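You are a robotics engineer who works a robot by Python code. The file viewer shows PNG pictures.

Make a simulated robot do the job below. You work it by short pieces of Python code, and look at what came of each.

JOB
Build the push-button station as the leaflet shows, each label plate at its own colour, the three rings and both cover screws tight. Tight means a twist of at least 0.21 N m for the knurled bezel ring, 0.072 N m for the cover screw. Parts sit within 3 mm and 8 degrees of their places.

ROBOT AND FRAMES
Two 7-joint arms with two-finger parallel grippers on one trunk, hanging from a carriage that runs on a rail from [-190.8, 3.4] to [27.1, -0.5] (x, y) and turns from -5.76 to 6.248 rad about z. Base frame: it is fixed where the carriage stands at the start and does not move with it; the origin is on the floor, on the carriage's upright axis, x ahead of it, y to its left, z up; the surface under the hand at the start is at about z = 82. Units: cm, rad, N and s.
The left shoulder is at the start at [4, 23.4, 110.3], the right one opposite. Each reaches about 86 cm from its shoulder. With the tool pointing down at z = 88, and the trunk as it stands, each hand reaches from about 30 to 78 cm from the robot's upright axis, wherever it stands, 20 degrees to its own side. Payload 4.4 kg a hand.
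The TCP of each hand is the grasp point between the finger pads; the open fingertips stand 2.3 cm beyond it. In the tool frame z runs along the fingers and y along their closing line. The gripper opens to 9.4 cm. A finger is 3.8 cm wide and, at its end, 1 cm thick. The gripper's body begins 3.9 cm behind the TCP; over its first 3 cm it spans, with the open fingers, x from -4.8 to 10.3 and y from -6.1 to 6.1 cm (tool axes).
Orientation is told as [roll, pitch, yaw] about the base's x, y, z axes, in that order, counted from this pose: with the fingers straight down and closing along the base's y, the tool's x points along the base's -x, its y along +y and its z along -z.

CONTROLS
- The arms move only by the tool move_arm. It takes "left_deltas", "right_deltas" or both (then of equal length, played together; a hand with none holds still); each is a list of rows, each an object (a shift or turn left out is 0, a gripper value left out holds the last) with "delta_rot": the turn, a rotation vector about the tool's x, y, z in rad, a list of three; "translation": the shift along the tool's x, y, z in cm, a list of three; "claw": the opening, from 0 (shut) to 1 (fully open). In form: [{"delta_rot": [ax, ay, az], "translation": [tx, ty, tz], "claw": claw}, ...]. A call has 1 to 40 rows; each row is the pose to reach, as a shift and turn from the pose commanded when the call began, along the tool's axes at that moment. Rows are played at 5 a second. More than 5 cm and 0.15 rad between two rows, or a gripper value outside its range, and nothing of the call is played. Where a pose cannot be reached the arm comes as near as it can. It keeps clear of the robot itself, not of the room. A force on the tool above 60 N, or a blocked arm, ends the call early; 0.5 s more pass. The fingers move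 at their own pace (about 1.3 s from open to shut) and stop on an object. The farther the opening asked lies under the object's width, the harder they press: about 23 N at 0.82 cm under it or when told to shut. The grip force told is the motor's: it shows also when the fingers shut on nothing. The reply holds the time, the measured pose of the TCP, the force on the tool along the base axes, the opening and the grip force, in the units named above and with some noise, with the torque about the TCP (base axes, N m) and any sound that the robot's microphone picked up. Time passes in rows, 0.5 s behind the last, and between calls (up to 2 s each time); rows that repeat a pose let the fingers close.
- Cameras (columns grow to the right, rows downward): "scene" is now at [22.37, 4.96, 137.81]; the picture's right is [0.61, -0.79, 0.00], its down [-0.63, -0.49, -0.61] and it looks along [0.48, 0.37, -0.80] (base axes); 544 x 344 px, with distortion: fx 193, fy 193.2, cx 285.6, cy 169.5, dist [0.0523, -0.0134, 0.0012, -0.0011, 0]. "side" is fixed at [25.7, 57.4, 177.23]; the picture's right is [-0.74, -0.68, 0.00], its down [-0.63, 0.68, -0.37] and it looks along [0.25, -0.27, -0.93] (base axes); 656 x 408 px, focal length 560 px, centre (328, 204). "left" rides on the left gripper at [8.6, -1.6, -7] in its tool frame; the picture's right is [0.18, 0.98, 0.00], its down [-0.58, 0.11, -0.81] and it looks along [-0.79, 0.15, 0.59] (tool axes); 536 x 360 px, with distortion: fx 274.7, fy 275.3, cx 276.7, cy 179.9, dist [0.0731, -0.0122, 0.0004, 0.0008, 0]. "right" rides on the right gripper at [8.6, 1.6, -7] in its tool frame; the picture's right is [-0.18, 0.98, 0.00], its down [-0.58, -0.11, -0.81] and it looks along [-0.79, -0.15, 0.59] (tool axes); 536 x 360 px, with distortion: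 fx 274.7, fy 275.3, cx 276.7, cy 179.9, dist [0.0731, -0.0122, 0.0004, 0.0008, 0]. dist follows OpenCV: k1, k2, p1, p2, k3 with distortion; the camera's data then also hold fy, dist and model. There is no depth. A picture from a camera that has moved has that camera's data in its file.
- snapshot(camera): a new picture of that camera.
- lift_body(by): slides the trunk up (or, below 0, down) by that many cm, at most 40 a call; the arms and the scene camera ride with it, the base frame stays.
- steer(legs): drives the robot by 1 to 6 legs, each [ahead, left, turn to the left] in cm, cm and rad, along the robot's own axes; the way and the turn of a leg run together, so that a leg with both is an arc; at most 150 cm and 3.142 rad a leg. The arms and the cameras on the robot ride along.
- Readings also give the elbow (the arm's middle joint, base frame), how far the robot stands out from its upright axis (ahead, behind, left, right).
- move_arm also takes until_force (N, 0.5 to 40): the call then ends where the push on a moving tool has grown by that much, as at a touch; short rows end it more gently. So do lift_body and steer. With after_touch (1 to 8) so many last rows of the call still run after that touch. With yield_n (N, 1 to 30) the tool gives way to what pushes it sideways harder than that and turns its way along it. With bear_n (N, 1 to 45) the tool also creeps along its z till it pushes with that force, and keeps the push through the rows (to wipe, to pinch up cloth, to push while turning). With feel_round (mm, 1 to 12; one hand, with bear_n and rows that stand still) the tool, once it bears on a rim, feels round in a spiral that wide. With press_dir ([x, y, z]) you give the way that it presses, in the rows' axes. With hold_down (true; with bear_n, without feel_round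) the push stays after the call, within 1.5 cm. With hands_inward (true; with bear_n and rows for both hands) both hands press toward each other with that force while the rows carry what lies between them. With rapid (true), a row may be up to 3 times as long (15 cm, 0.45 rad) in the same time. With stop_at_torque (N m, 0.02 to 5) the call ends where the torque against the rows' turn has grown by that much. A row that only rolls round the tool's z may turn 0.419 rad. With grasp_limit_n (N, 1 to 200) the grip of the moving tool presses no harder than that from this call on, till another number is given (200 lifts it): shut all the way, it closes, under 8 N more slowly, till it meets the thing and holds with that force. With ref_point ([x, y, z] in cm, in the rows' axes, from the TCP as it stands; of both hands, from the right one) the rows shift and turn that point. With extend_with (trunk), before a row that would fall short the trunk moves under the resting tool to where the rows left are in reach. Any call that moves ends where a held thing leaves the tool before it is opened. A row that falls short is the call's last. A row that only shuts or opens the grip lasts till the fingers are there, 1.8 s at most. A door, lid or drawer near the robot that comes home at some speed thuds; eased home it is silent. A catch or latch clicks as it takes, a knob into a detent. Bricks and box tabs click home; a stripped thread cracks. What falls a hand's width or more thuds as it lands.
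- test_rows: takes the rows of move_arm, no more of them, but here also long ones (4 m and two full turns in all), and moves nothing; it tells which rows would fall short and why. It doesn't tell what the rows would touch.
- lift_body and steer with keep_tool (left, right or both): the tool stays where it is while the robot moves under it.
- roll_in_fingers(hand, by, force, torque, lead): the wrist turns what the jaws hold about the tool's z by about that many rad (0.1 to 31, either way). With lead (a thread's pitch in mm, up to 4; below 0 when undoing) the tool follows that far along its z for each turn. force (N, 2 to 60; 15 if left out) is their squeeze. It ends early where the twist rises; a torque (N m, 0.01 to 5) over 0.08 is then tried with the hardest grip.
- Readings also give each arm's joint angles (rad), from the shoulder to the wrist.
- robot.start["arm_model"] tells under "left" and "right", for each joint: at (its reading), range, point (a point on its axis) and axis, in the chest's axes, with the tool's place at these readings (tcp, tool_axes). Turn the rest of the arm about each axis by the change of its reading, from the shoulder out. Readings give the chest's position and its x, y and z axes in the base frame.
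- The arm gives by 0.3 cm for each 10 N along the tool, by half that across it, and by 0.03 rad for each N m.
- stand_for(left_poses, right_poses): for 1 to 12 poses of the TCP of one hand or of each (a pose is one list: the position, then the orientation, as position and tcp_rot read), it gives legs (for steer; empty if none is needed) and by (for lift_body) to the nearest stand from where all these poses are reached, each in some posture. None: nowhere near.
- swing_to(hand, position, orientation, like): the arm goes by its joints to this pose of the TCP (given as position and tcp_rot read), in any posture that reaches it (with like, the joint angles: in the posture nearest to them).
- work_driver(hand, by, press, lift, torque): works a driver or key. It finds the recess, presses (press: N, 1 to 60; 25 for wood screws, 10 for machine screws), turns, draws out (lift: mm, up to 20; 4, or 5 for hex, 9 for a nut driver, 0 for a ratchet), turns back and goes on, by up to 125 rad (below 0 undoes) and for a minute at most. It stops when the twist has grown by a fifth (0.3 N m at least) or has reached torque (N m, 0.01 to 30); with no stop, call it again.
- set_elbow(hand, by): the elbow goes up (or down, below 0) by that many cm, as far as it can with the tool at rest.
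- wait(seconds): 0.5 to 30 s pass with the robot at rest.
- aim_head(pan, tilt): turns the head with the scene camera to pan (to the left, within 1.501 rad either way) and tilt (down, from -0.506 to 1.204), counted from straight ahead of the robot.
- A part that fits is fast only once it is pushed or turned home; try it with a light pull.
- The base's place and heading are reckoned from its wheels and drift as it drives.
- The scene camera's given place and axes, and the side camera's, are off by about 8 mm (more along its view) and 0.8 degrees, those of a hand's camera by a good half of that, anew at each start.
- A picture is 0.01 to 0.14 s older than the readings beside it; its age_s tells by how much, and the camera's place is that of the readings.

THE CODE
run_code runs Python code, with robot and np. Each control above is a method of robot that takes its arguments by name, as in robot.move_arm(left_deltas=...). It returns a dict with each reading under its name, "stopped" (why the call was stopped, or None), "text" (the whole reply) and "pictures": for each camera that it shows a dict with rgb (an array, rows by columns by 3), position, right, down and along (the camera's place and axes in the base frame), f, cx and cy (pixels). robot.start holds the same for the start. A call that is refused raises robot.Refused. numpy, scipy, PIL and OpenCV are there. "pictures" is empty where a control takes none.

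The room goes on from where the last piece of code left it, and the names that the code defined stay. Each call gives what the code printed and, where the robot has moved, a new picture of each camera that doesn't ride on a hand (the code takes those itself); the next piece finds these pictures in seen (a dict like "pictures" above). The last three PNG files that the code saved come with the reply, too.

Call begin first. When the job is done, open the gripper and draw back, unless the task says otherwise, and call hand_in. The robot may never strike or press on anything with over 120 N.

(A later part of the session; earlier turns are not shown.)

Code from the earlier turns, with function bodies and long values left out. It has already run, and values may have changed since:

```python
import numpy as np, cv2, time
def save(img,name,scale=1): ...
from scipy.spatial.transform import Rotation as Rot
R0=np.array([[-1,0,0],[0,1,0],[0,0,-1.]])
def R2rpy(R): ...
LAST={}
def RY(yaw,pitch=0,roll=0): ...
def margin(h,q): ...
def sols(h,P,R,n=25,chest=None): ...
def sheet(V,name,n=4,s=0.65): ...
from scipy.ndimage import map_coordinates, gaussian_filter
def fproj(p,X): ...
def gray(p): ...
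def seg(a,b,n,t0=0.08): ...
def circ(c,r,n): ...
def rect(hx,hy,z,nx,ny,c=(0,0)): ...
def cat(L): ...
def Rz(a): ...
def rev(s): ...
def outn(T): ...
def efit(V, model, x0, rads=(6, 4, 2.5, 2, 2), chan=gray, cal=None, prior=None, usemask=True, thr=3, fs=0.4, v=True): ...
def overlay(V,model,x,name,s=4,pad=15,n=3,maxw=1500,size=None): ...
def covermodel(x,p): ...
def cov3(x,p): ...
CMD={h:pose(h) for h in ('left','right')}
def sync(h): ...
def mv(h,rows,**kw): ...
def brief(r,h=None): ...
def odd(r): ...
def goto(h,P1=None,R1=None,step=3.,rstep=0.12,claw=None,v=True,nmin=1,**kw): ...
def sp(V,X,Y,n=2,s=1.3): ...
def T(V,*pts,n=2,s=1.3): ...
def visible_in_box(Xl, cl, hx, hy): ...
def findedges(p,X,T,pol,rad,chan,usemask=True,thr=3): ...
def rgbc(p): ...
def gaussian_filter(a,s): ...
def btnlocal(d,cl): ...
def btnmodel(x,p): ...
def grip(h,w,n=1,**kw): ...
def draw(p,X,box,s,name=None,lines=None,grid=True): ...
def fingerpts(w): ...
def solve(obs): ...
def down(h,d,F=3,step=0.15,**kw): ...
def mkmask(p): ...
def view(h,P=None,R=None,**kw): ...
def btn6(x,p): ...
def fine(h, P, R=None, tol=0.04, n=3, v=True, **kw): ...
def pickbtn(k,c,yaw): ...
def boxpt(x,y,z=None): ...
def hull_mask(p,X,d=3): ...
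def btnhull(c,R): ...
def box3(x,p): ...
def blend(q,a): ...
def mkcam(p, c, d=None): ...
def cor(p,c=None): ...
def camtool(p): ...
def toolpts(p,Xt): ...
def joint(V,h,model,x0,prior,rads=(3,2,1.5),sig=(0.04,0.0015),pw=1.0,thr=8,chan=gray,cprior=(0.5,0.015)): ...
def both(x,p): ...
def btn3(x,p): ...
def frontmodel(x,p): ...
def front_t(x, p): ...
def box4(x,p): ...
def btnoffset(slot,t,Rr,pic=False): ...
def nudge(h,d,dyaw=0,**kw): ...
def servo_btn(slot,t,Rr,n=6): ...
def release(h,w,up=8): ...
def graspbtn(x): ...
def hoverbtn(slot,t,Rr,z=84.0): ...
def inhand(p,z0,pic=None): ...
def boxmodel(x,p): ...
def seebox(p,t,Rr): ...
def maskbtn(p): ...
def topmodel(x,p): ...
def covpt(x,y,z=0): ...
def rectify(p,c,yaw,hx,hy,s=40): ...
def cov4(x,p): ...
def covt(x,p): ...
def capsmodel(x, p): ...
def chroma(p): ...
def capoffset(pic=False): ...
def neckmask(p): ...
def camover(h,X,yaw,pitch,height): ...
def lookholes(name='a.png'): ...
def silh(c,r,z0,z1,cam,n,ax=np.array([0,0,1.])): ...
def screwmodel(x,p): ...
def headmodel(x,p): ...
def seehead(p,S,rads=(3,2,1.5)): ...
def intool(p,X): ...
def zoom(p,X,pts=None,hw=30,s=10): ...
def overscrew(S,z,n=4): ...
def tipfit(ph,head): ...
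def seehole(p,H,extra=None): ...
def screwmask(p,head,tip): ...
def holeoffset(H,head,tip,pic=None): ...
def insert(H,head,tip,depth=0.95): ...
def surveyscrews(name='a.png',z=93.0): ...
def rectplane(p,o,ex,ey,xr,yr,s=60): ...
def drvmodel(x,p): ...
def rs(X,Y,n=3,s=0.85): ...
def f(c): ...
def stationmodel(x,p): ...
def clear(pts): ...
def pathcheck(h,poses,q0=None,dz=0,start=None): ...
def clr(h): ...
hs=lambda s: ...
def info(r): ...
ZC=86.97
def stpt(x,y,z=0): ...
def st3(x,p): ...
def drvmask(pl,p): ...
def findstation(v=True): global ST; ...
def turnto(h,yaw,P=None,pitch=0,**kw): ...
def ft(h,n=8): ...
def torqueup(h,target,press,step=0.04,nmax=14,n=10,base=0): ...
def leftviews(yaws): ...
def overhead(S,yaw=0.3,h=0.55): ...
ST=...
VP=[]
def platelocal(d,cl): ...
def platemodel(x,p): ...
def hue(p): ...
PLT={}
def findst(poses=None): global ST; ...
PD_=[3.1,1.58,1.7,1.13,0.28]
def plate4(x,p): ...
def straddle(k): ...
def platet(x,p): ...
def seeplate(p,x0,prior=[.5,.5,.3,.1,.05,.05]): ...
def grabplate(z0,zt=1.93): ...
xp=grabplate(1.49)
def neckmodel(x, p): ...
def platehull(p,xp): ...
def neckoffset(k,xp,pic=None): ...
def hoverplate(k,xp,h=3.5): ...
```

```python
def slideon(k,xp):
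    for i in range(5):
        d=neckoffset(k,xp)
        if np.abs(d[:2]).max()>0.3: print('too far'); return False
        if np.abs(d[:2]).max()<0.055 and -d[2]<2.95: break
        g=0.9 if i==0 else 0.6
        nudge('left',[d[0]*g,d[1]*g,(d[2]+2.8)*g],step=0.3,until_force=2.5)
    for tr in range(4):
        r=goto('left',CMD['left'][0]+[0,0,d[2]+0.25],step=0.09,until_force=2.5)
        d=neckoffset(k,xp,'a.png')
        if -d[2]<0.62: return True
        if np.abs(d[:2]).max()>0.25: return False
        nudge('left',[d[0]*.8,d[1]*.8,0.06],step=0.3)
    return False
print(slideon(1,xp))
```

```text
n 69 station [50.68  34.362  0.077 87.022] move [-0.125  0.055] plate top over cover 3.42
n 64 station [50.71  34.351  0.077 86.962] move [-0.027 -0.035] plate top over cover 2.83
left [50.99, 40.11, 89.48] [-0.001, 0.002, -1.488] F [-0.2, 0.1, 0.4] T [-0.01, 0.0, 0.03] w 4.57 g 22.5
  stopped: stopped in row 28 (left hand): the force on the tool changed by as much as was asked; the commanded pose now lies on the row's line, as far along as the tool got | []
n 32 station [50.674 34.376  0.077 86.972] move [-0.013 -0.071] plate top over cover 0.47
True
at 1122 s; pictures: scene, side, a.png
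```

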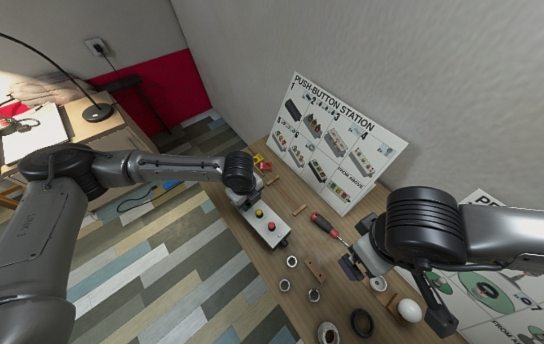

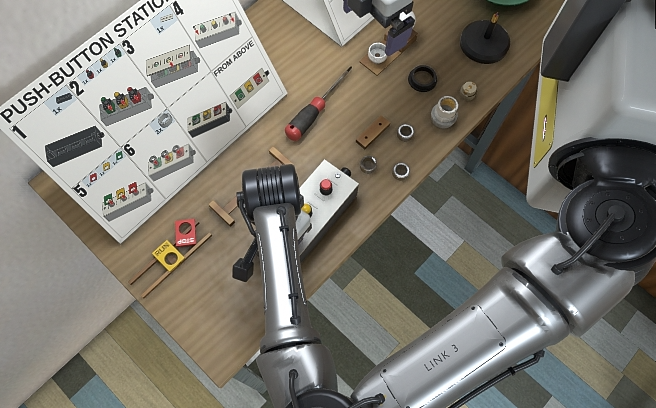

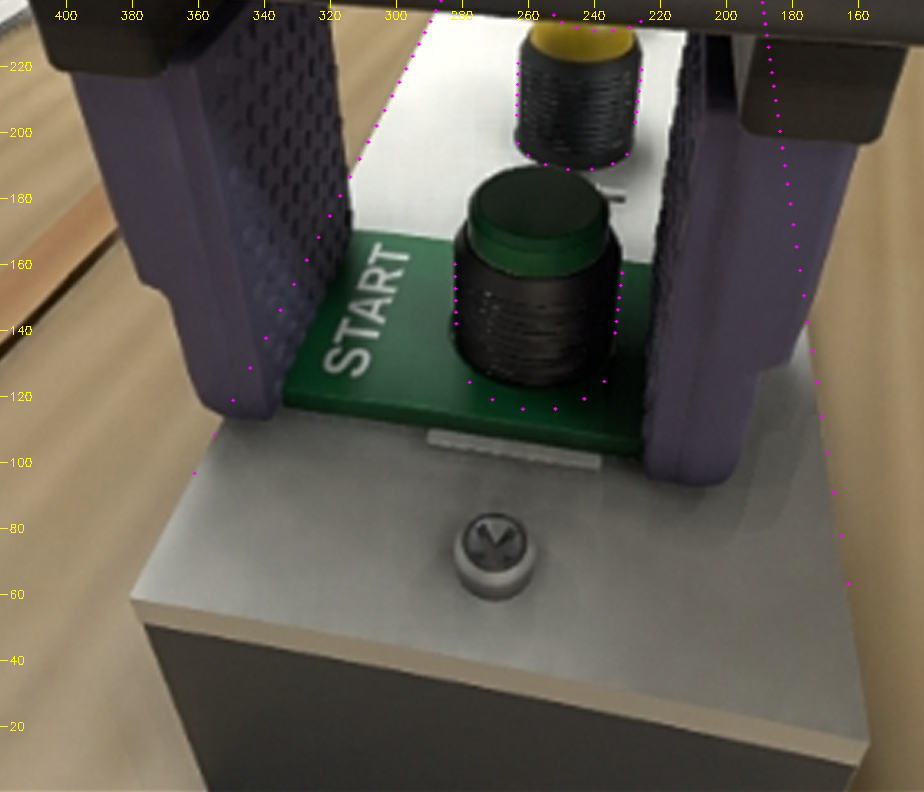

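```python
def dropplate(xp):
    nudge('left',[0,0,0.04]); grip('left',5.4); p=view('left'); x=seeplate(p,xp+[0,0,0.15,0,0,0]); print('after release',x,'top over cover',toolpts(p,x[:3])[2]-ZC)
    nudge('left',[0,0,1],step=0.4); nudge('left',[0,0,5],step=1.5)
    return draw(p,None,(190,70,380,220),3.2)
a=dropplate(xp)
def straddle(k):
    x=PLT[k]; yaw=x[3]-np.pi/2; c=x[:3]+Rz(x[3])@[0.76,0,0]
    turnto('left',yaw,[c[0],c[1],95.5],claw=6.0/9.4)
    p=view('left',[c[0],c[1],87],RY(yaw),step=1.5)
    y=efit([p],plate4,[x[0],x[1],x[3],x[2]],rads=(4,3,2,2),chan=hue,thr=4,prior=[.3,.3,.1,.03]); print('plate',y,'was',x[[0,1,3,2]])
    R=RY(y[2]-np.pi/2); c=np.r_[y[:2],0]+Rz(y[2])@[0.76,0,0]
    r=goto('left',[c[0],c[1],85.15],R,step=0.25,until_force=2)
    return r
r=straddle('y')
if not r['stopped']: xp=grabplate(2.0)
save(a,'b.png')
```

```text
after release [-0.111 -0.778  2.039 -0.004 -0.012  0.002] top over cover 0.35071461693931383
n [57] med [0.36]
plate [63.082 55.141 -0.035 83.145] was [63.063 55.088 -0.005 83.152]
left [63.77, 55.01, 85.13] [0.0, 0.001, -1.605] F [0.0, 0.1, 0.0] T [-0.01, 0.03, 0.02] w 6.02 g 0.1
plate in tool [ 0.2   -0.775  1.902 -0.016  0.006 -0.011]
left [63.76, 55.04, 85.16] [0.0, 0.001, -1.605] F [-0.6, -0.2, -0.2] T [0.0, -0.01, -0.01] w 4.61 g 23.3
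held [ 0.191 -0.801  1.889 -0.     0.003  0.015]
left [63.92, 54.87, 88.99] [0.0, 0.001, -1.605] F [0.3, -0.1, 0.1] T [0.01, -0.01, -0.01] w 4.61 g 23.0
at 1136 s; pictures: scene, side, a.png, b.png
```

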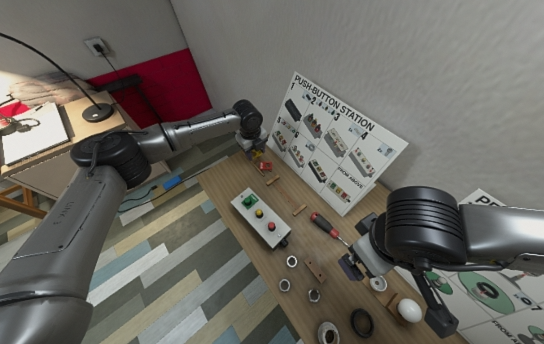

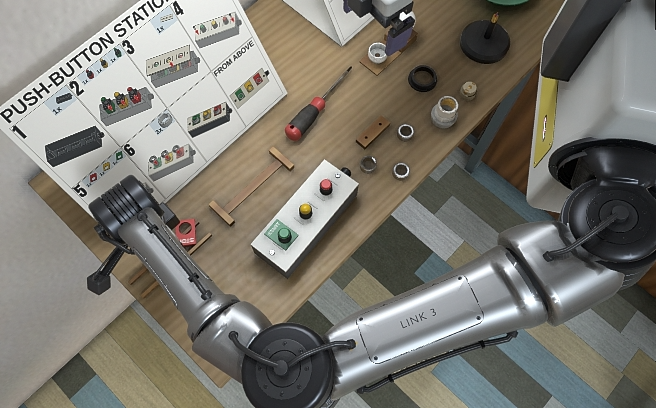

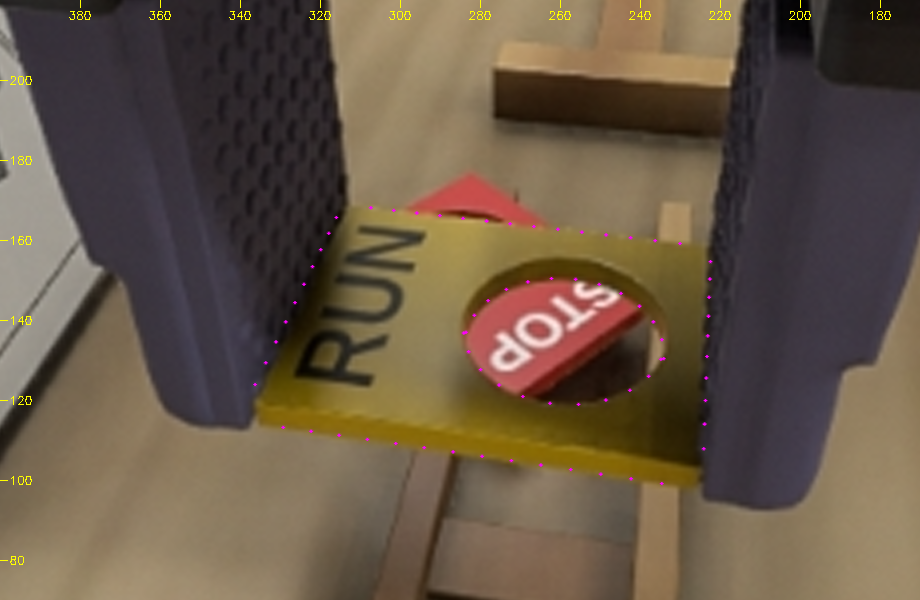

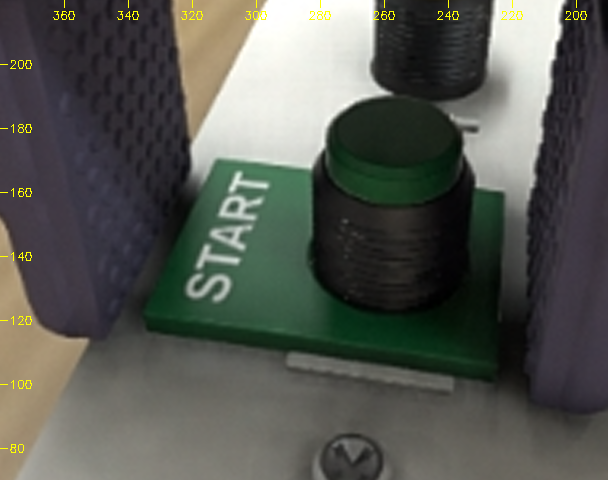

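```python
plated=[1]
def stationmodel(x,p):
    R=Rz(x[2]); c=np.array([x[0],x[1],x[3]]); cl=R.T@(p['position']-c)
    Xo,To=rect(3.81,10.0,0,14,30); vo=((cl-Xo)*outn(To)).sum(1)<0
    zb={k:(0.3 if k in plated else 0) for k in (-1,0,1)}
    Xn,Tn=cat([silh(np.array([0,k*5.6,0.]),x[4],0.3+zb[k],1.7,cl,6) for k in (-1,0,1)]+[circ([0,k*5.6,zb[k]],x[4]+0.03,20) for k in (-1,0,1)])
    vn=np.r_[np.ones(36,bool),((cl-Xn[36:])*outn(Tn[36:])).sum(1)>2]
    X=np.vstack([Xo,Xn]); Tt=np.vstack([To,Tn]); vis=np.r_[vo,vn]
    for k in (-1,0,1):
        own=np.hypot(X[:,0],X[:,1]-k*5.6)<1.3
        for zz in np.linspace(0.4,2.7,6):
            tt=(zz-X[:,2])/(cl[2]-X[:,2]); Q=X+tt[:,None]*(cl-X); vis&=own|(tt<0)|(np.hypot(Q[:,0],Q[:,1]-k*5.6)>1.35)
    return X@R.T+c,Tt@R.T,np.r_[np.ones(len(Xo)),np.zeros(len(Xn))],vis
ST=np.array([50.69,34.35,0.077])
hoverplate(0,xp); ok=slideon(0,xp); print(ok)
```

```text
left [51.48, 34.09, 92.34] [0.0, -0.001, -1.493] F [-0.1, 0.1, -0.5] T [-0.02, 0.03, 0.01] w 4.61 g 23.0
n 47 station [50.609 34.241  0.078 87.06 ] move [-0.032  0.001] plate top over cover 3.45
n 48 station [50.665 34.328  0.077 86.967] move [-0.027 -0.003] plate top over cover 2.87
left [51.49, 34.29, 91.26] [0.0, -0.001, -1.493] F [-0.1, -0.2, 0.1] T [-0.02, -0.01, 0.03] w 4.61 g 22.8
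  stopped: stopped in row 8 (left hand): the force on the tool changed by as much as was asked; the commanded pose now lies on the row's line, as far along as the tool got | []
n 51 station [50.745 34.309  0.077 87.072] move [-0.021 -0.092] plate top over cover 2.33
left [51.62, 34.05, 89.51] [0.0, -0.001, -1.493] F [-1.0, 0.1, 0.2] T [-0.02, 0.0, -0.01] w 4.61 g 23.2
  stopped: stopped in row 22 (left hand): the force on the tool changed by as much as was asked; the commanded pose now lies on the row's line, as far along as the tool got | []
n 39 station [50.75  34.164  0.077 86.968] move [-0.04  -0.044] plate top over cover 0.69
left [51.52, 34.06, 89.51] [0.0, -0.001, -1.493] F [0.4, 1.0, 0.4] T [0.01, 0.0, 0.01] w 4.61 g 22.8
  stopped: stopped in row 4 (left hand): the force on the tool changed by as much as was asked; the commanded pose now lies on the row's line, as far along as the tool got | []
n 32 station [50.724 34.029  0.079 87.055] move [-0.017 -0.216] plate top over cover 0.56
True
at 1154 s; pictures: scene, side, a.png
```

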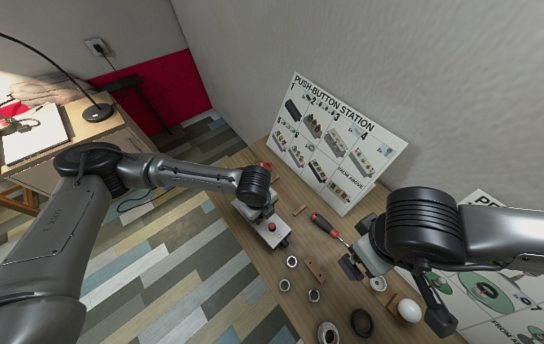

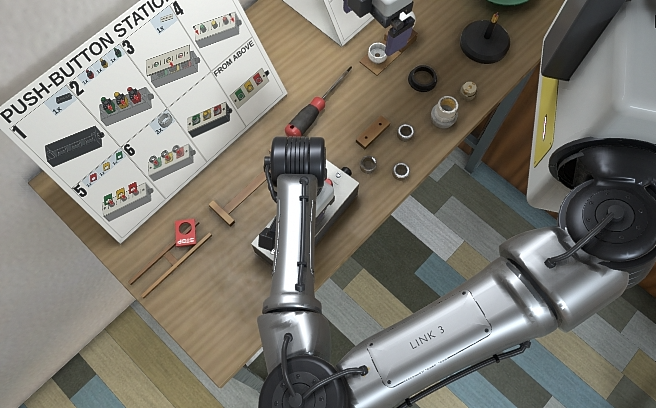

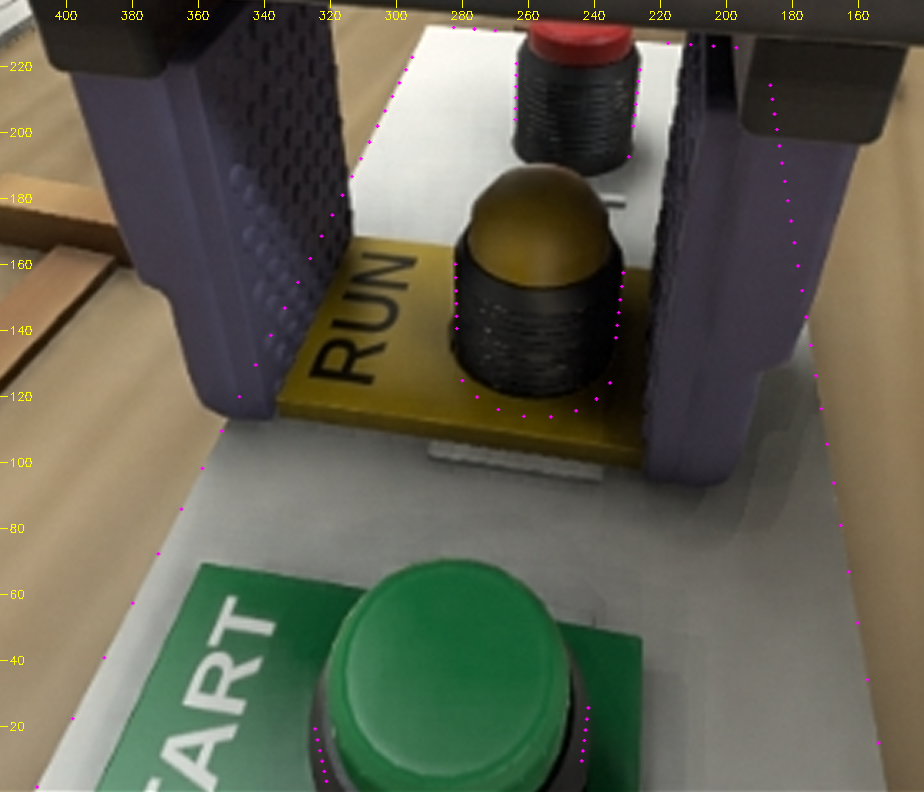

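```python
a=dropplate(xp); plated=[1,0]; ST=np.array([50.72,34.2,0.078])
x=PLT['r']; c=x[:3]+Rz(x[3])@[0.76,0,0]
turnto('left',-0.7,[c[0],c[1],95.5],claw=6.0/9.4)
V=[view('left',[c[0],c[1],88],RY(-0.7),step=1.5),view('left',[c[0],c[1],87.5],RY(x[3]-np.pi/2))]
f=lambda y,p: platemodel(np.r_[y,PD_],p)
y=efit(V+VP,f,x[:6],rads=(3,2,2),chan=hue,thr=4); print(y)
y2=efit(V[1:],f,y,rads=(3,2,2),chan=hue,thr=4,prior=[.3,.3,.05,.1,.1,.1]); print(y2)
save(np.hstack([a[:480],zoom(V[1],c,f(y,cor(V[1]))[0],60,4)]),'a.png')
```

```text
after release [ 0.085 -0.767  2.099 -0.01  -0.012  0.004] top over cover 0.5037082808075866
n [57, 70, 66, 67, 67, 62] med [0.53, 0.5, 0.54, 0.74, 0.5, 0.51]
[65.488 49.686 83.094  2.45   0.02  -0.012]
n [70] med [0.18]
[65.474 49.647 83.094  2.449  0.009 -0.002]
at 1166 s; pictures: scene, side, a.png
```

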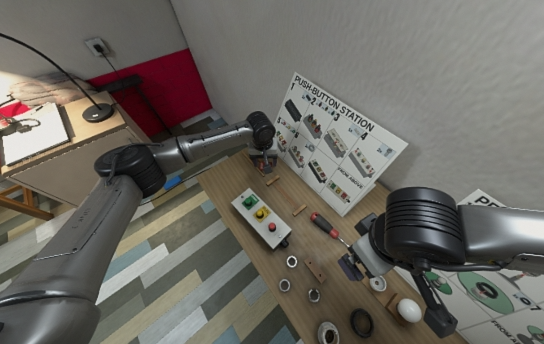

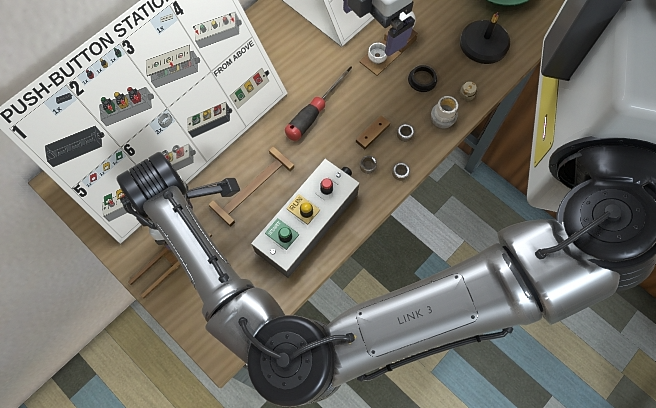

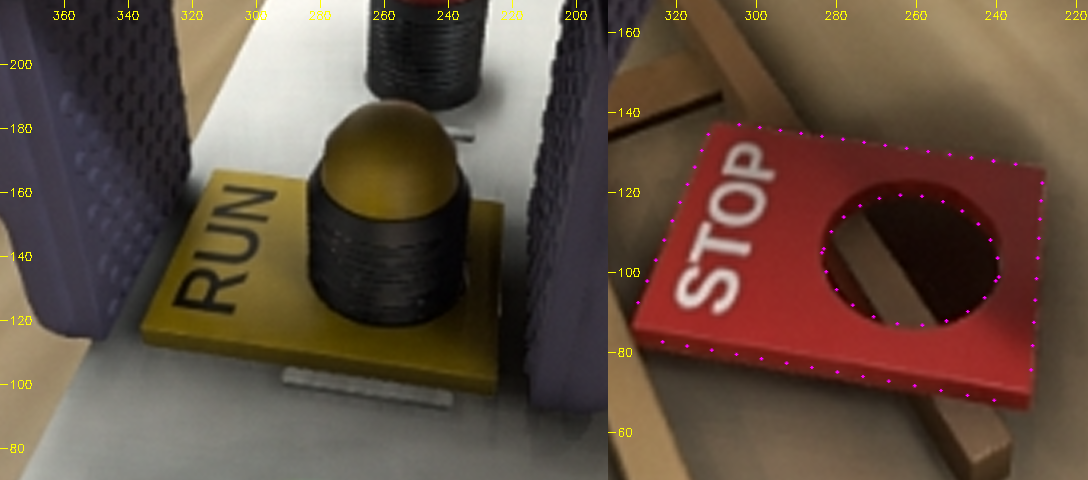

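```python
y=(y+y2)/2; R=RY(y[3]-np.pi/2); c=y[:3]+Rz(y[3])@[0.76,0,0]
goto('left',[c[0],c[1],85.7],R,step=0.4,until_force=2,claw=5.6/9.4)
x=np.array([0,-0.8,2.6,0,0,0.])
for i in range(3):
    p=view('left'); x=seeplate(p,x); print(x)
    if abs(x[1]+0.8)<0.06 and abs(x[0])<0.25: break
    d=np.clip([x[0]*0.7,(x[1]+0.8)*0.7,0],-.3,.3); nudge('left',R@d,step=0.3); x[:3]-=d
r=goto('left',CMD['left'][0]-[0,0,x[2]-1.85],step=0.05,until_force=1.6)
p=view('left'); x=seeplate(p,[x[0],x[1],2.1,0,0,0]); print(x)
draw(p,toolpts(p,platet(x,camtool(p))[0]),(170,70,400,220),4,'a.png');
```

```text
left [64.92, 50.25, 85.6] [0.002, 0.0, 0.875] F [0.2, -1.0, 0.2] T [0.01, 0.02, 0.02] w 5.62 g 0.0
[ 0.173 -0.689  2.494 -0.038 -0.052 -0.024]
[ 0.231 -0.72   2.434 -0.035 -0.051 -0.018]
[ 0.022 -0.805  2.353 -0.046 -0.058 -0.025]
left [64.69, 49.96, 85.16] [0.002, 0.0, 0.875] F [0.0, -0.8, -0.1] T [0.01, -0.04, 0.0] w 5.62 g 0.0
[ 0.067 -0.812  1.859 -0.042 -0.053 -0.019]
at 1173 s; pictures: scene, side, a.png
```

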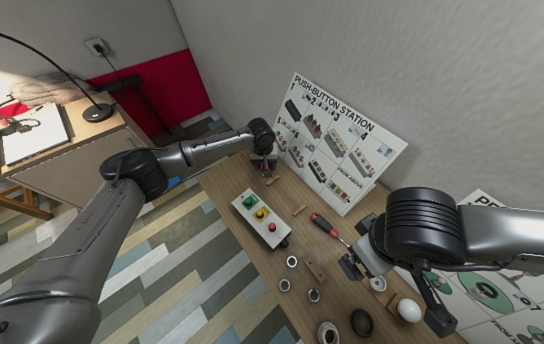

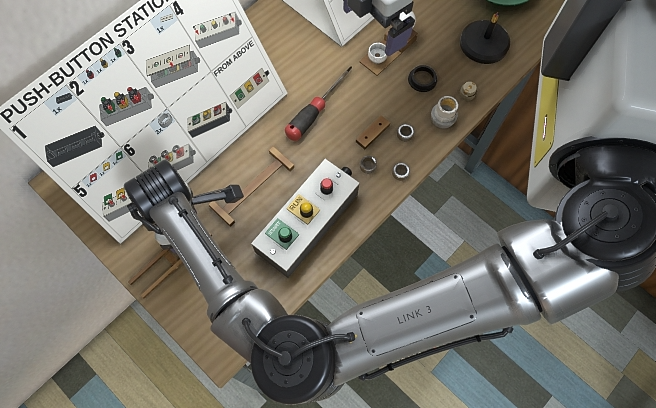

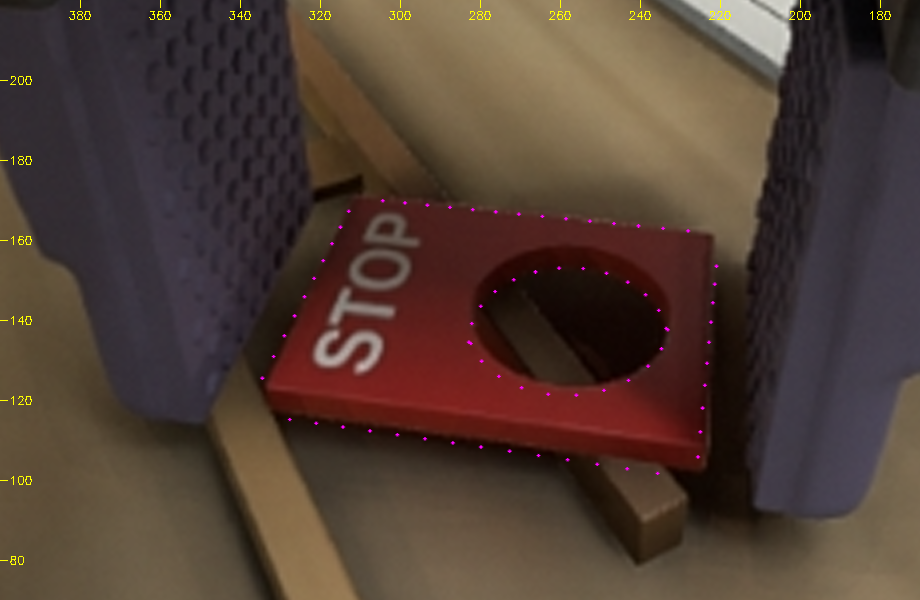

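```python
r=goto('left',CMD['left'][0]-[0,0,0.35],step=0.04,until_force=1.6)
nudge('left',[0,0,0.03]); brief(LAST,'left')
r=grip('left',0); brief(r,'left')
nudge('left',[0,0,0.8],step=0.2); nudge('left',[0,0,2],step=1); p=view('left'); brief(LAST,'left')
def seeplate(p,x0,prior=[.5,.5,.3,.1,.05,.05],chan=rgbc):
    q=camtool(p); return efit([q],platet,x0,rads=(4,3,2,1.5),chan=chan,thr=4,prior=prior,v=False)
xp=seeplate(p,[0,-0.8,2.05,0,0,0]); print(xp,seeplate(p,xp,chan=hue))
draw(p,toolpts(p,platet(xp,camtool(p))[0]),(170,70,400,220),4,'a.png');
```

```text
left [64.81, 50.0, 85.13] [0.002, 0.0, 0.875] F [0.3, 0.4, 0.4] T [-0.01, 0.02, -0.06] w 5.62 g 0.3
  stopped: stopped in row 6 (left hand): the force on the tool changed by as much as was asked; the commanded pose now lies on the row's line, as far along as the tool got | []
left [64.82, 50.0, 85.14] [0.002, 0.0, 0.875] F [0.2, -0.3, 1.4] T [0.0, 0.0, -0.03] w 5.62 g 0.0
left [64.78, 49.96, 85.14] [0.002, 0.0, 0.875] F [0.5, -0.1, 0.2] T [-0.02, 0.01, -0.01] w 4.62 g 23.3
left [64.6, 50.23, 87.89] [0.002, 0.0, 0.875] F [0.3, 0.2, -0.1] T [-0.01, 0.03, 0.0] w 4.62 g 22.8
[-0.093 -0.801  1.899 -0.008 -0.004  0.001] [-0.069 -0.811  1.861  0.002  0.002  0.016]
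at 1178 s; pictures: scene, side, a.png
```

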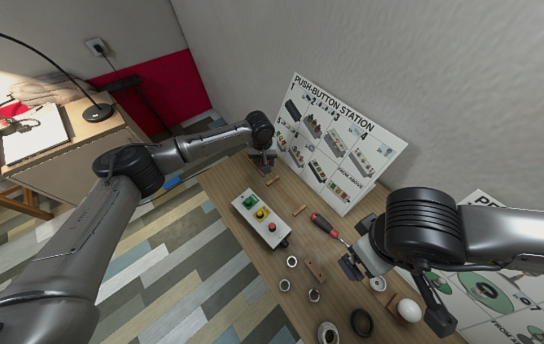

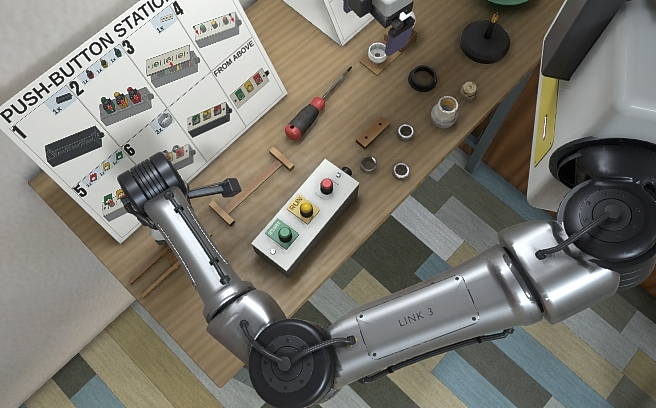

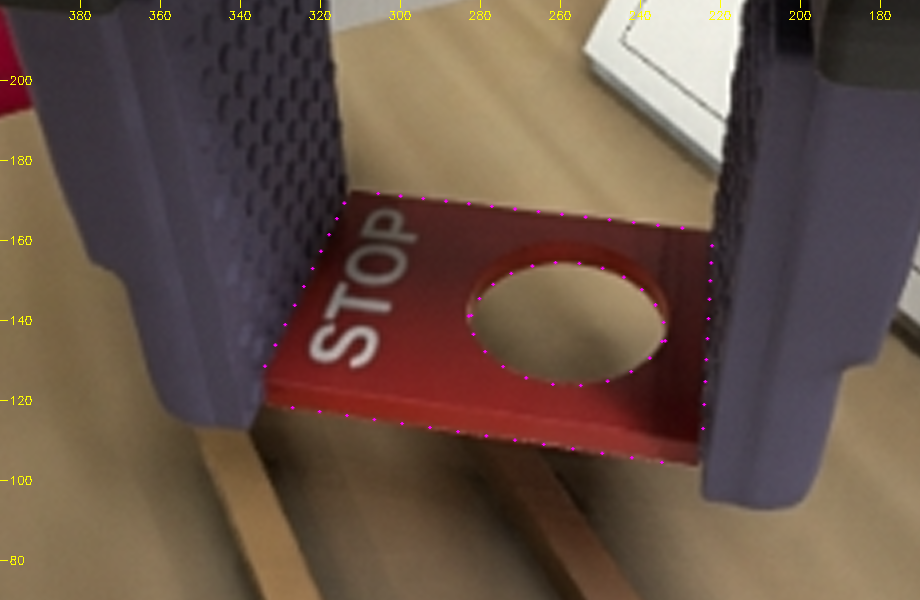

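```python
xp[:3]+=[-0.08,0.01,0.08]; xp[3]=0.0
hoverplate(-1,xp); ok=slideon(-1,xp); print(ok)
```

```text
left [51.92, 28.89, 92.4] [0.002, -0.003, -1.49] F [-0.9, 0.2, 0.5] T [-0.01, -0.01, -0.01] w 4.62 g 23.2
n 30 station [50.809 34.128  0.077 87.036] move [ 0.005 -0.074] plate top over cover 3.44
n 25 station [50.773 34.113  0.077 87.053] move [ 0.052 -0.035] plate top over cover 2.84
left [51.79, 28.76, 89.42] [0.001, -0.005, -1.491] F [0.6, 0.4, 0.0] T [-0.03, 0.02, 0.05] w 4.62 g 23.3
  stopped: stopped in row 29 (left hand): the force on the tool changed by as much as was asked; the commanded pose now lies on the row's line, as far along as the tool got | []
n 24 station [50.712 34.215  0.079 86.948] move [0.025 0.095] plate top over cover 0.39
True
at 1195 s; pictures: scene, side, a.png
```

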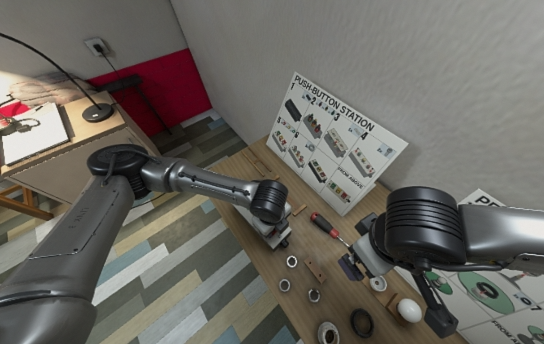

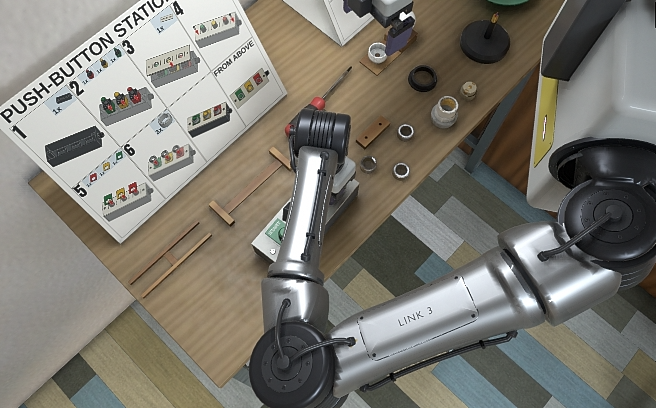

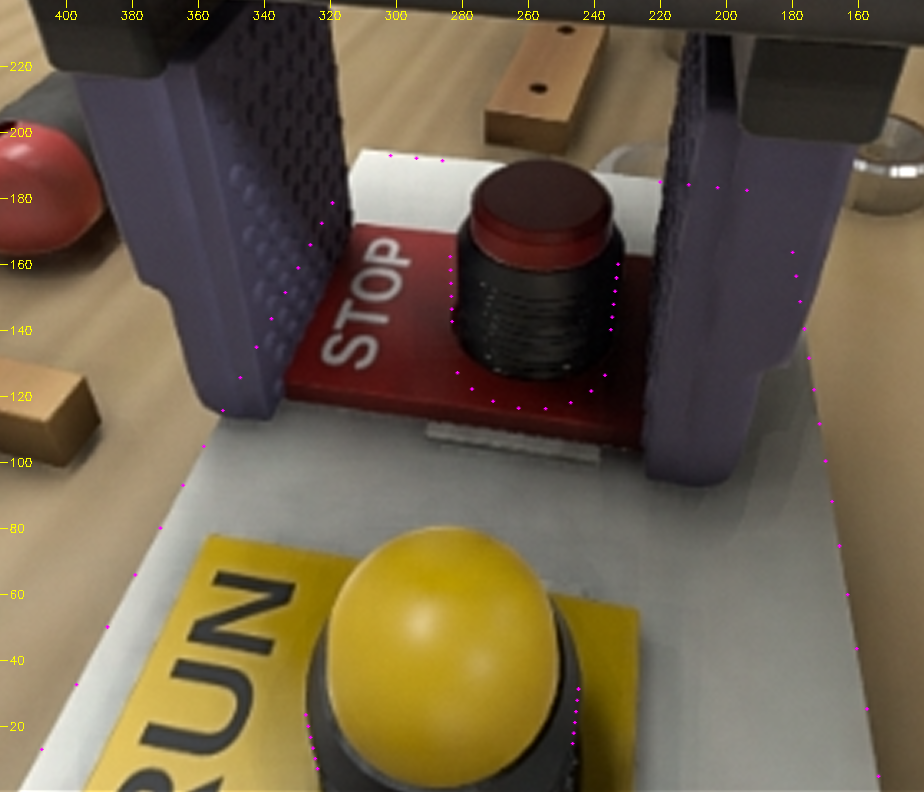

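```python
a=dropplate(xp); plated=[1,0,-1]; grip('left',9.4)
turnto('left',0.08,stpt(-2,0,9))
pf=view('left',stpt(-1.5,0.5,4.5),RY(0.08,-0.2))
a=draw(pf,None,(100,60,460,200),3.8)
goto('left',stpt(-1.5,0,10),RY(0.08),v=False)
Vst=findst([((-1,0,10),(0.1,0.25,0)),((0,-4,10),(1.3,0.2,0)),((0,3,10),(-1.3,0.2,0))])
save(a,'a.png')
goto('right',[62,0,112],RY(1.4),step=2,v=False); clr('right')
VRg=[view('left',P,RY(*a)) for P,a in [([48.5,18,93],(-1.4,0.15,0)),([47,14,93],(-0.3,0.25,0)),([47,13,94],(0.7,0.2,0))]]; clr('left')
sheet(VRg,'b.png',2,1.3)
```

```text
after release [-0.139 -0.797  1.964  0.007  0.006 -0.001] top over cover 0.38691972447311684
n [90, 107, 127] med [0.46, 0.48, 0.18]
station [50.739 34.073  0.076] [ 0.019 -0.127 -0.002]
right q [2.304, 0.829, -2.056, 2.421, -1.18, 1.286, -2.609] elbow [70.6, -30.54, 136.01] clear [23. 17.  6. 26.]
left q [1.258, 0.323, -1.587, 2.278, 1.44, -1.566, 2.128] elbow [41.33, 46.88, 107.24] clear [26. 39. 53.  8.]
at 1224 s; pictures: scene, side, a.png, b.png
```

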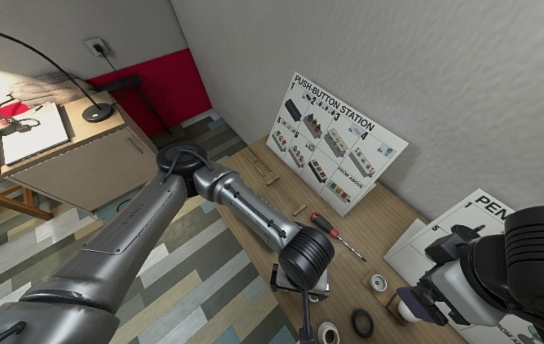

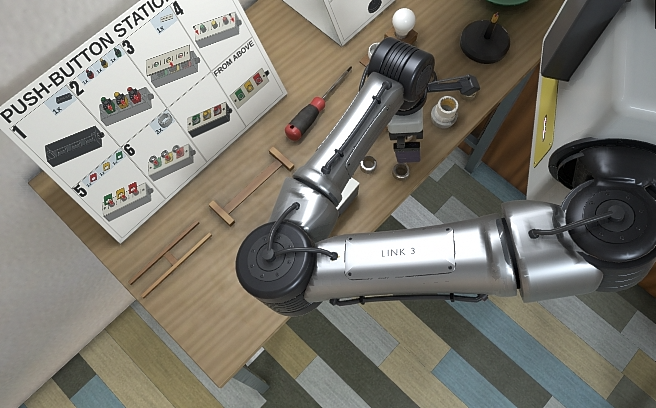

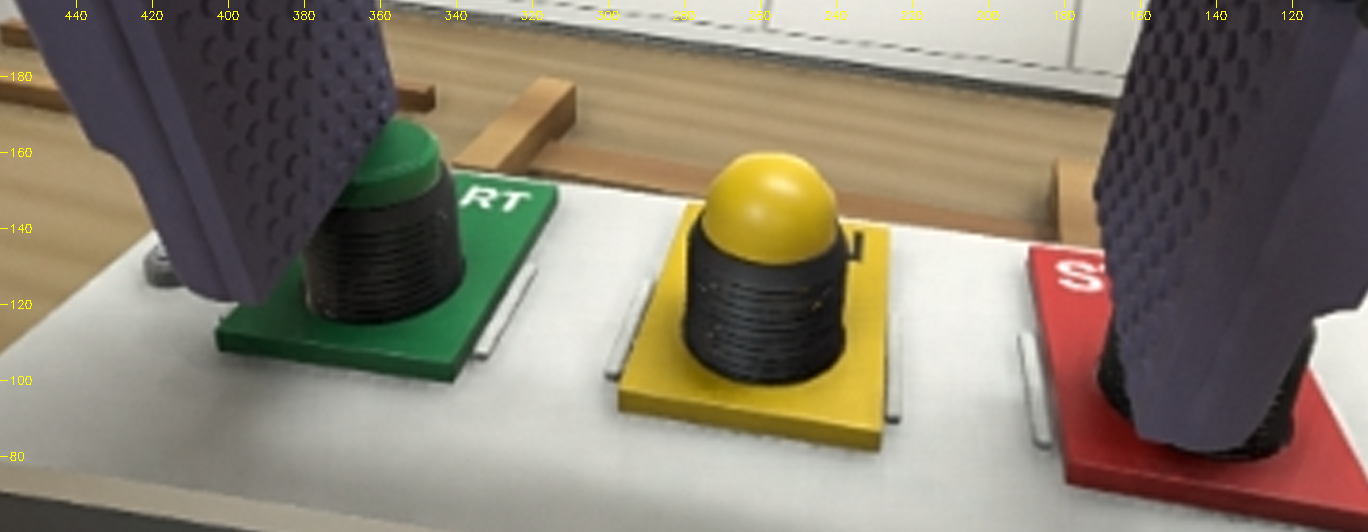

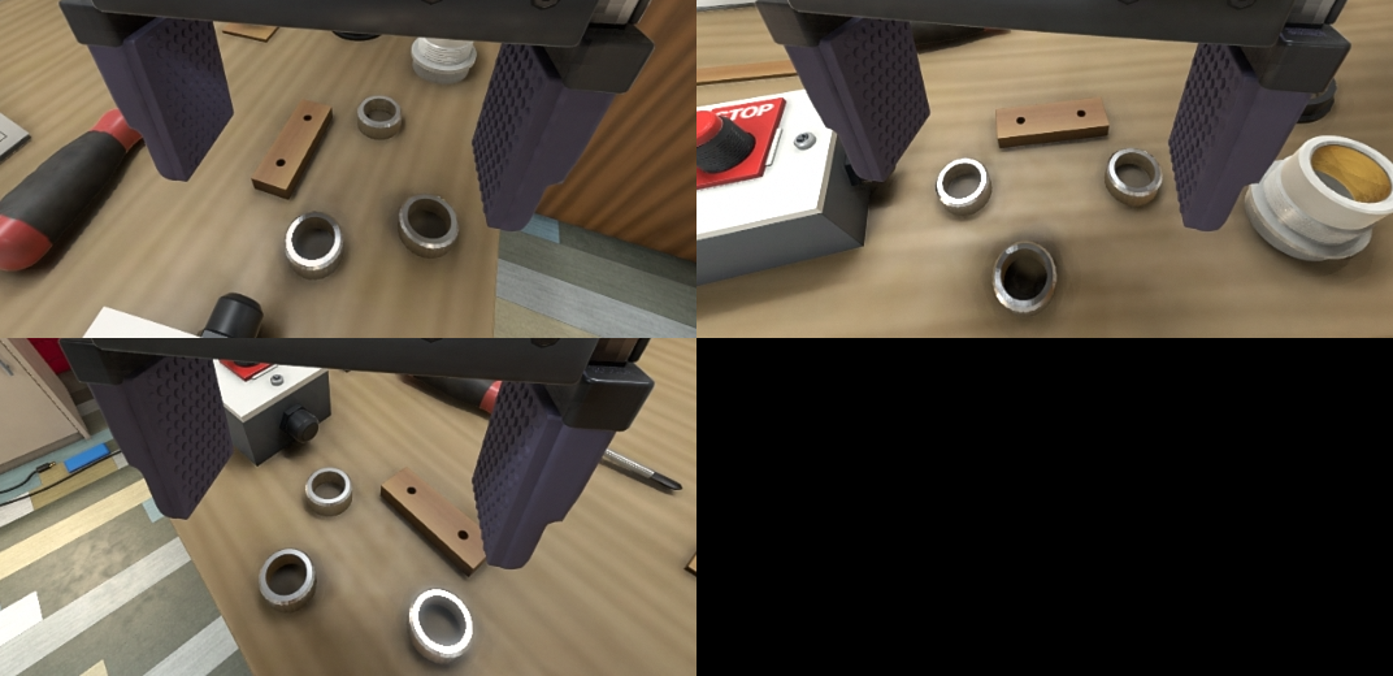

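```python
print(pf['tcp'][0],R2rpy(pf['tcp'][1]),'asked z',ZC+4.5)
for sy in (1,-1):
    C=toolpts(pf,[[x,sy*(4.7+b),2.35] for x in (1.9,0,-1.9) for b in (0,1)]); print(((C-stpt(0,0,0))@Rz(ST[2])).round(2).tolist())
print(T(VRg,(314,236),(963,179),(328,485)),T(VRg,(428,219),(1025,273),(287,572)),T(VRg,(379,110),(1134,171),(441,616)))
ims=[zoom(Vst[0],stpt(0,k*5.6,1.5),circ(stpt(0,k*5.6,2.65),0.88,16)[0],35,6) for k in (1,0)]+[zoom(Vst[1],stpt(0,-5.6,1.5),circ(stpt(0,-5.6,2.65),0.88,16)[0],35,6)]
save(np.hstack(ims),'a.png')
```

```text
[48.97 34.61 91.84] [ 0.002 -0.211  0.08 ] asked z 91.47
[[-3.09, 5.26, 2.13], [-3.09, 6.26, 2.13], [-1.23, 5.27, 2.52], [-1.23, 6.27, 2.53], [0.63, 5.28, 2.92], [0.63, 6.28, 2.92]]
[[-3.04, -4.14, 2.11], [-3.04, -5.14, 2.11], [-1.19, -4.13, 2.5], [-1.18, -5.13, 2.5], [0.67, -4.12, 2.9], [0.68, -5.12, 2.9]]
(array([50.029, 18.233, 83.392]), 0.7) (array([44.711, 15.293, 83.245]), 1.6) (array([49.226,  8.502, 83.34 ]), 1.9)
at 1224 s; pictures: a.png
```

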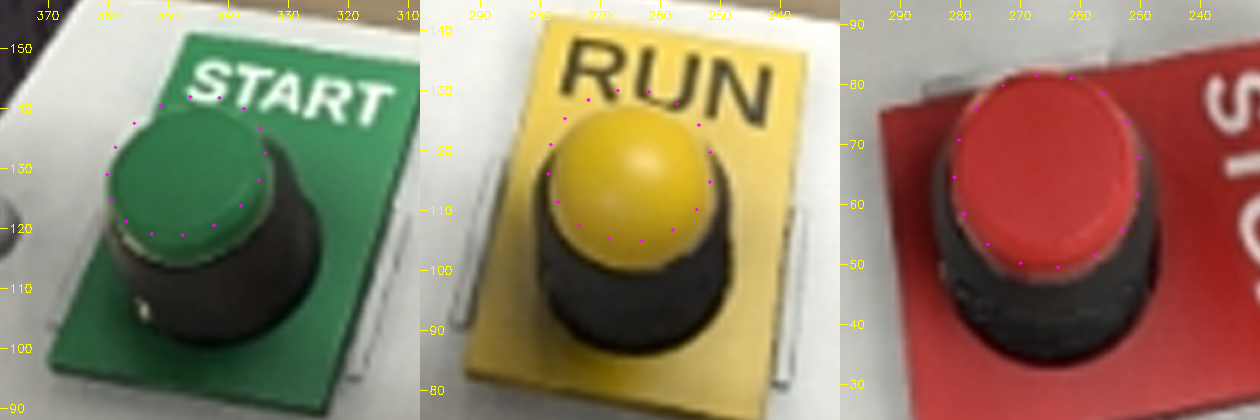

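```python
def ringmodel(x,p):
    c=np.array(x[:3]); ro,ri,h=x[3:6]; cam=p['position']
    A=rev(circ(c,ri,24)); B=silh(c,ro,-h+0.2,-0.25,cam,5); Cb=circ(c-[0,0,h],ro,24); vb=((cam-Cb[0])*outn(Cb[1])).sum(1)>1.5
    D=circ(c-[0,0,0.08],ro-0.03,24); vd=((cam-D[0])*outn(D[1])).sum(1)<-1.5
    X,Tt=cat([A,B,Cb,D]); return X,Tt,0,np.r_[np.ones(34,bool),vb,vd]
RG={}
for k,c in dict(A=(50.03,18.23),B=(44.71,15.29),C=(49.23,8.5)).items():
    RG[k]=efit(VRg,ringmodel,[*c,83.33,1.5,1.1,1.45],rads=(3,2,2),chan=rgbc,thr=5); print(k,RG[k])
print('gland tip',T(VRg,(238,300),(303,430)))
turnto('left',-1.3,[50.03,18.23,95],claw=4.2/9.4)
p=view('left',[50.03,18.23,87.5],RY(-1.3),step=1,until_force=3)
save(zoom(p,RG['A'][:3]-[0,0,.5],ringmodel(RG['A'],cor(p))[0][ringmodel(RG['A'],cor(p))[3]],50,7),'a.png')
```

```text
n [51, 52, 49] med [0.34, 0.34, 0.37]
A [50.051 18.3   83.358  1.441  1.109  1.74 ]
n [55, 47, 50] med [0.3, 0.63, 0.31]
B [44.656 15.288 83.332  1.49   1.116  1.57 ]
n [45, 48, 52] med [0.42, 0.2, 0.23]
C [49.243  8.429 83.362  1.456  1.113  1.6  ]
gland tip (array([51.407, 22.37 , 84.653]), 3.5)
at 1232 s; pictures: scene, side, a.png
```

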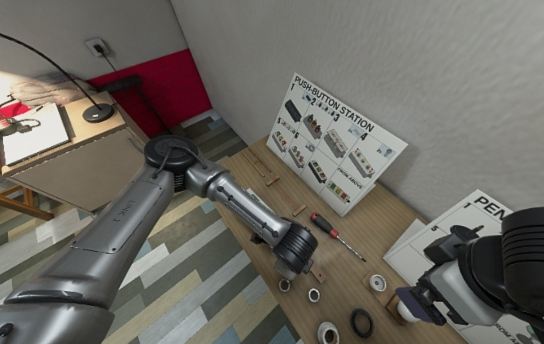

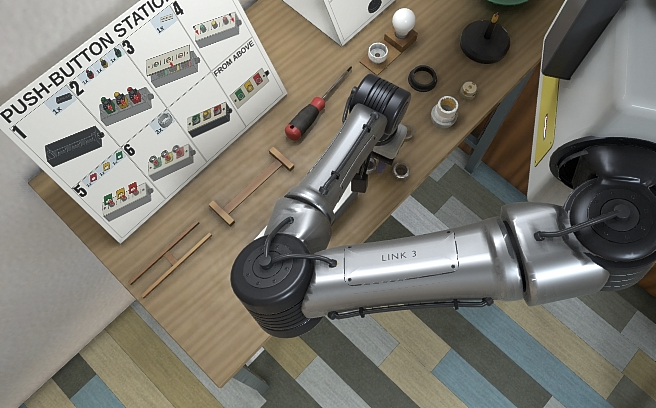

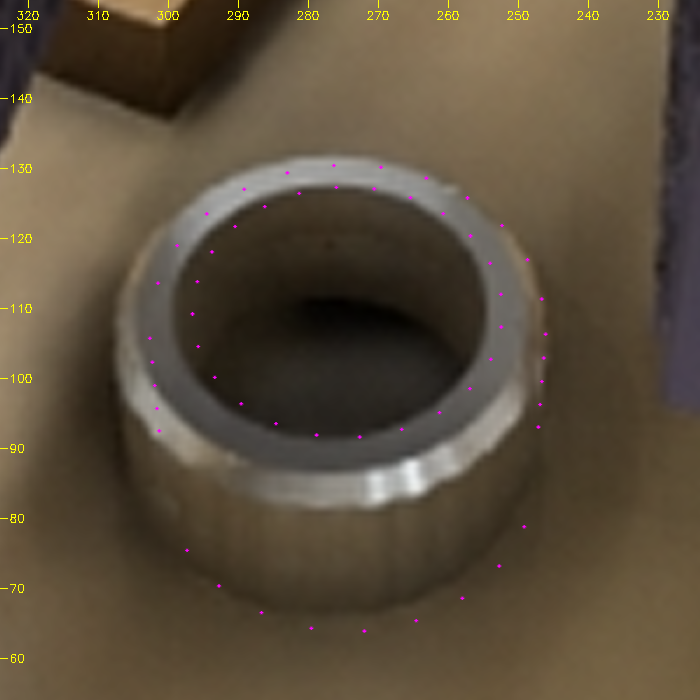

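```python
def ringt(x,p):
    c=np.array(x[:3]); R=R0
    X,Tt=cat([rev(circ([0,0,0],x[3],36)),circ([0,0,0],x[4],36)]); return X@R.T+c,Tt@R.T,0,np.ones(72,bool)
def seering(p,c0,pz=0.04,rads=(4,3,2,1.5)):
    q=camtool(p); g=gaussian_filter(rgbc(p),0.7); gm=np.sqrt(sum((np.gradient(g,axis=a)**2).sum(2) for a in (0,1))); gm=np.minimum(gm,np.percentile(gm[60:200,220:330],90))
    best=None; X0=ringt([0,0,0,1.12,1.38],q)[0]
    for dx in np.arange(-.4,.41,0.04):
        for dy in np.arange(-.4,.41,0.04):
            uv=fproj(q,X0+np.array(c0)+[dx,dy,0]); s=map_coordinates(gm,[uv[:,1],uv[:,0]],order=1); s=s[:36].mean()+0.5*s[36:].mean()
            if best is None or s>best[0]: best=(s,dx,dy)
    return efit([q],ringt,[c0[0]+best[1],c0[1]+best[2],c0[2],1.12,1.38],rads=(2,1.5,1.5),chan=rgbc,thr=3,prior=[.1,.1,pz,.03,.05],v=False)
def grabring(k,yaw):
    c=RG[k][:3].copy(); c[2]=83.33; R=RY(yaw)
    r=goto('left',[c[0],c[1],86.3],R,step=0.8,until_force=3,v=False)
    for i,zt in enumerate((84.66,84.66,84.66,84.66)):
        p=view('left'); x=seering(p,intool(p,c)); print('ring in tool',x); c[:2]=toolpts(p,x[:3])[:2]
        d=np.array([x[0]-0.0,x[1]+0.03,x[2]-1.32])
        if np.abs(d).max()<0.09: break
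        if np.abs(d[:2]).max()>0.5: print('too far'); return None
        r=nudge('left',R@d*(1 if i==0 else 0.6),step=0.3,until_force=2.5)
        if r['stopped']: return None
    r=grip('left',0); brief(r,'left')
    nudge('left',[0,0,1],step=0.3); nudge('left',[0,0,2.5],step=1); p=view('left'); x=seering(p,[x[0],-0.03,x[2]]); print('held',x)
    draw(p,toolpts(p,ringt(x,p)[0]),(210,70,340,200),5,'a.png'); return x
xg=grabring('A',-1.3)
```

```text
ring in tool [0.067 0.031 2.865 1.127 1.405]
ring in tool [-0.075 -0.028  1.302  1.125  1.408]
left [50.11, 18.39, 84.65] [-0.003, -0.004, -1.299] F [0.3, -0.3, 0.2] T [0.02, -0.01, 0.01] w 2.94 g 22.0
held [-0.074 -0.03   1.299  1.129  1.405]
at 1239 s; pictures: scene, side, a.png
```

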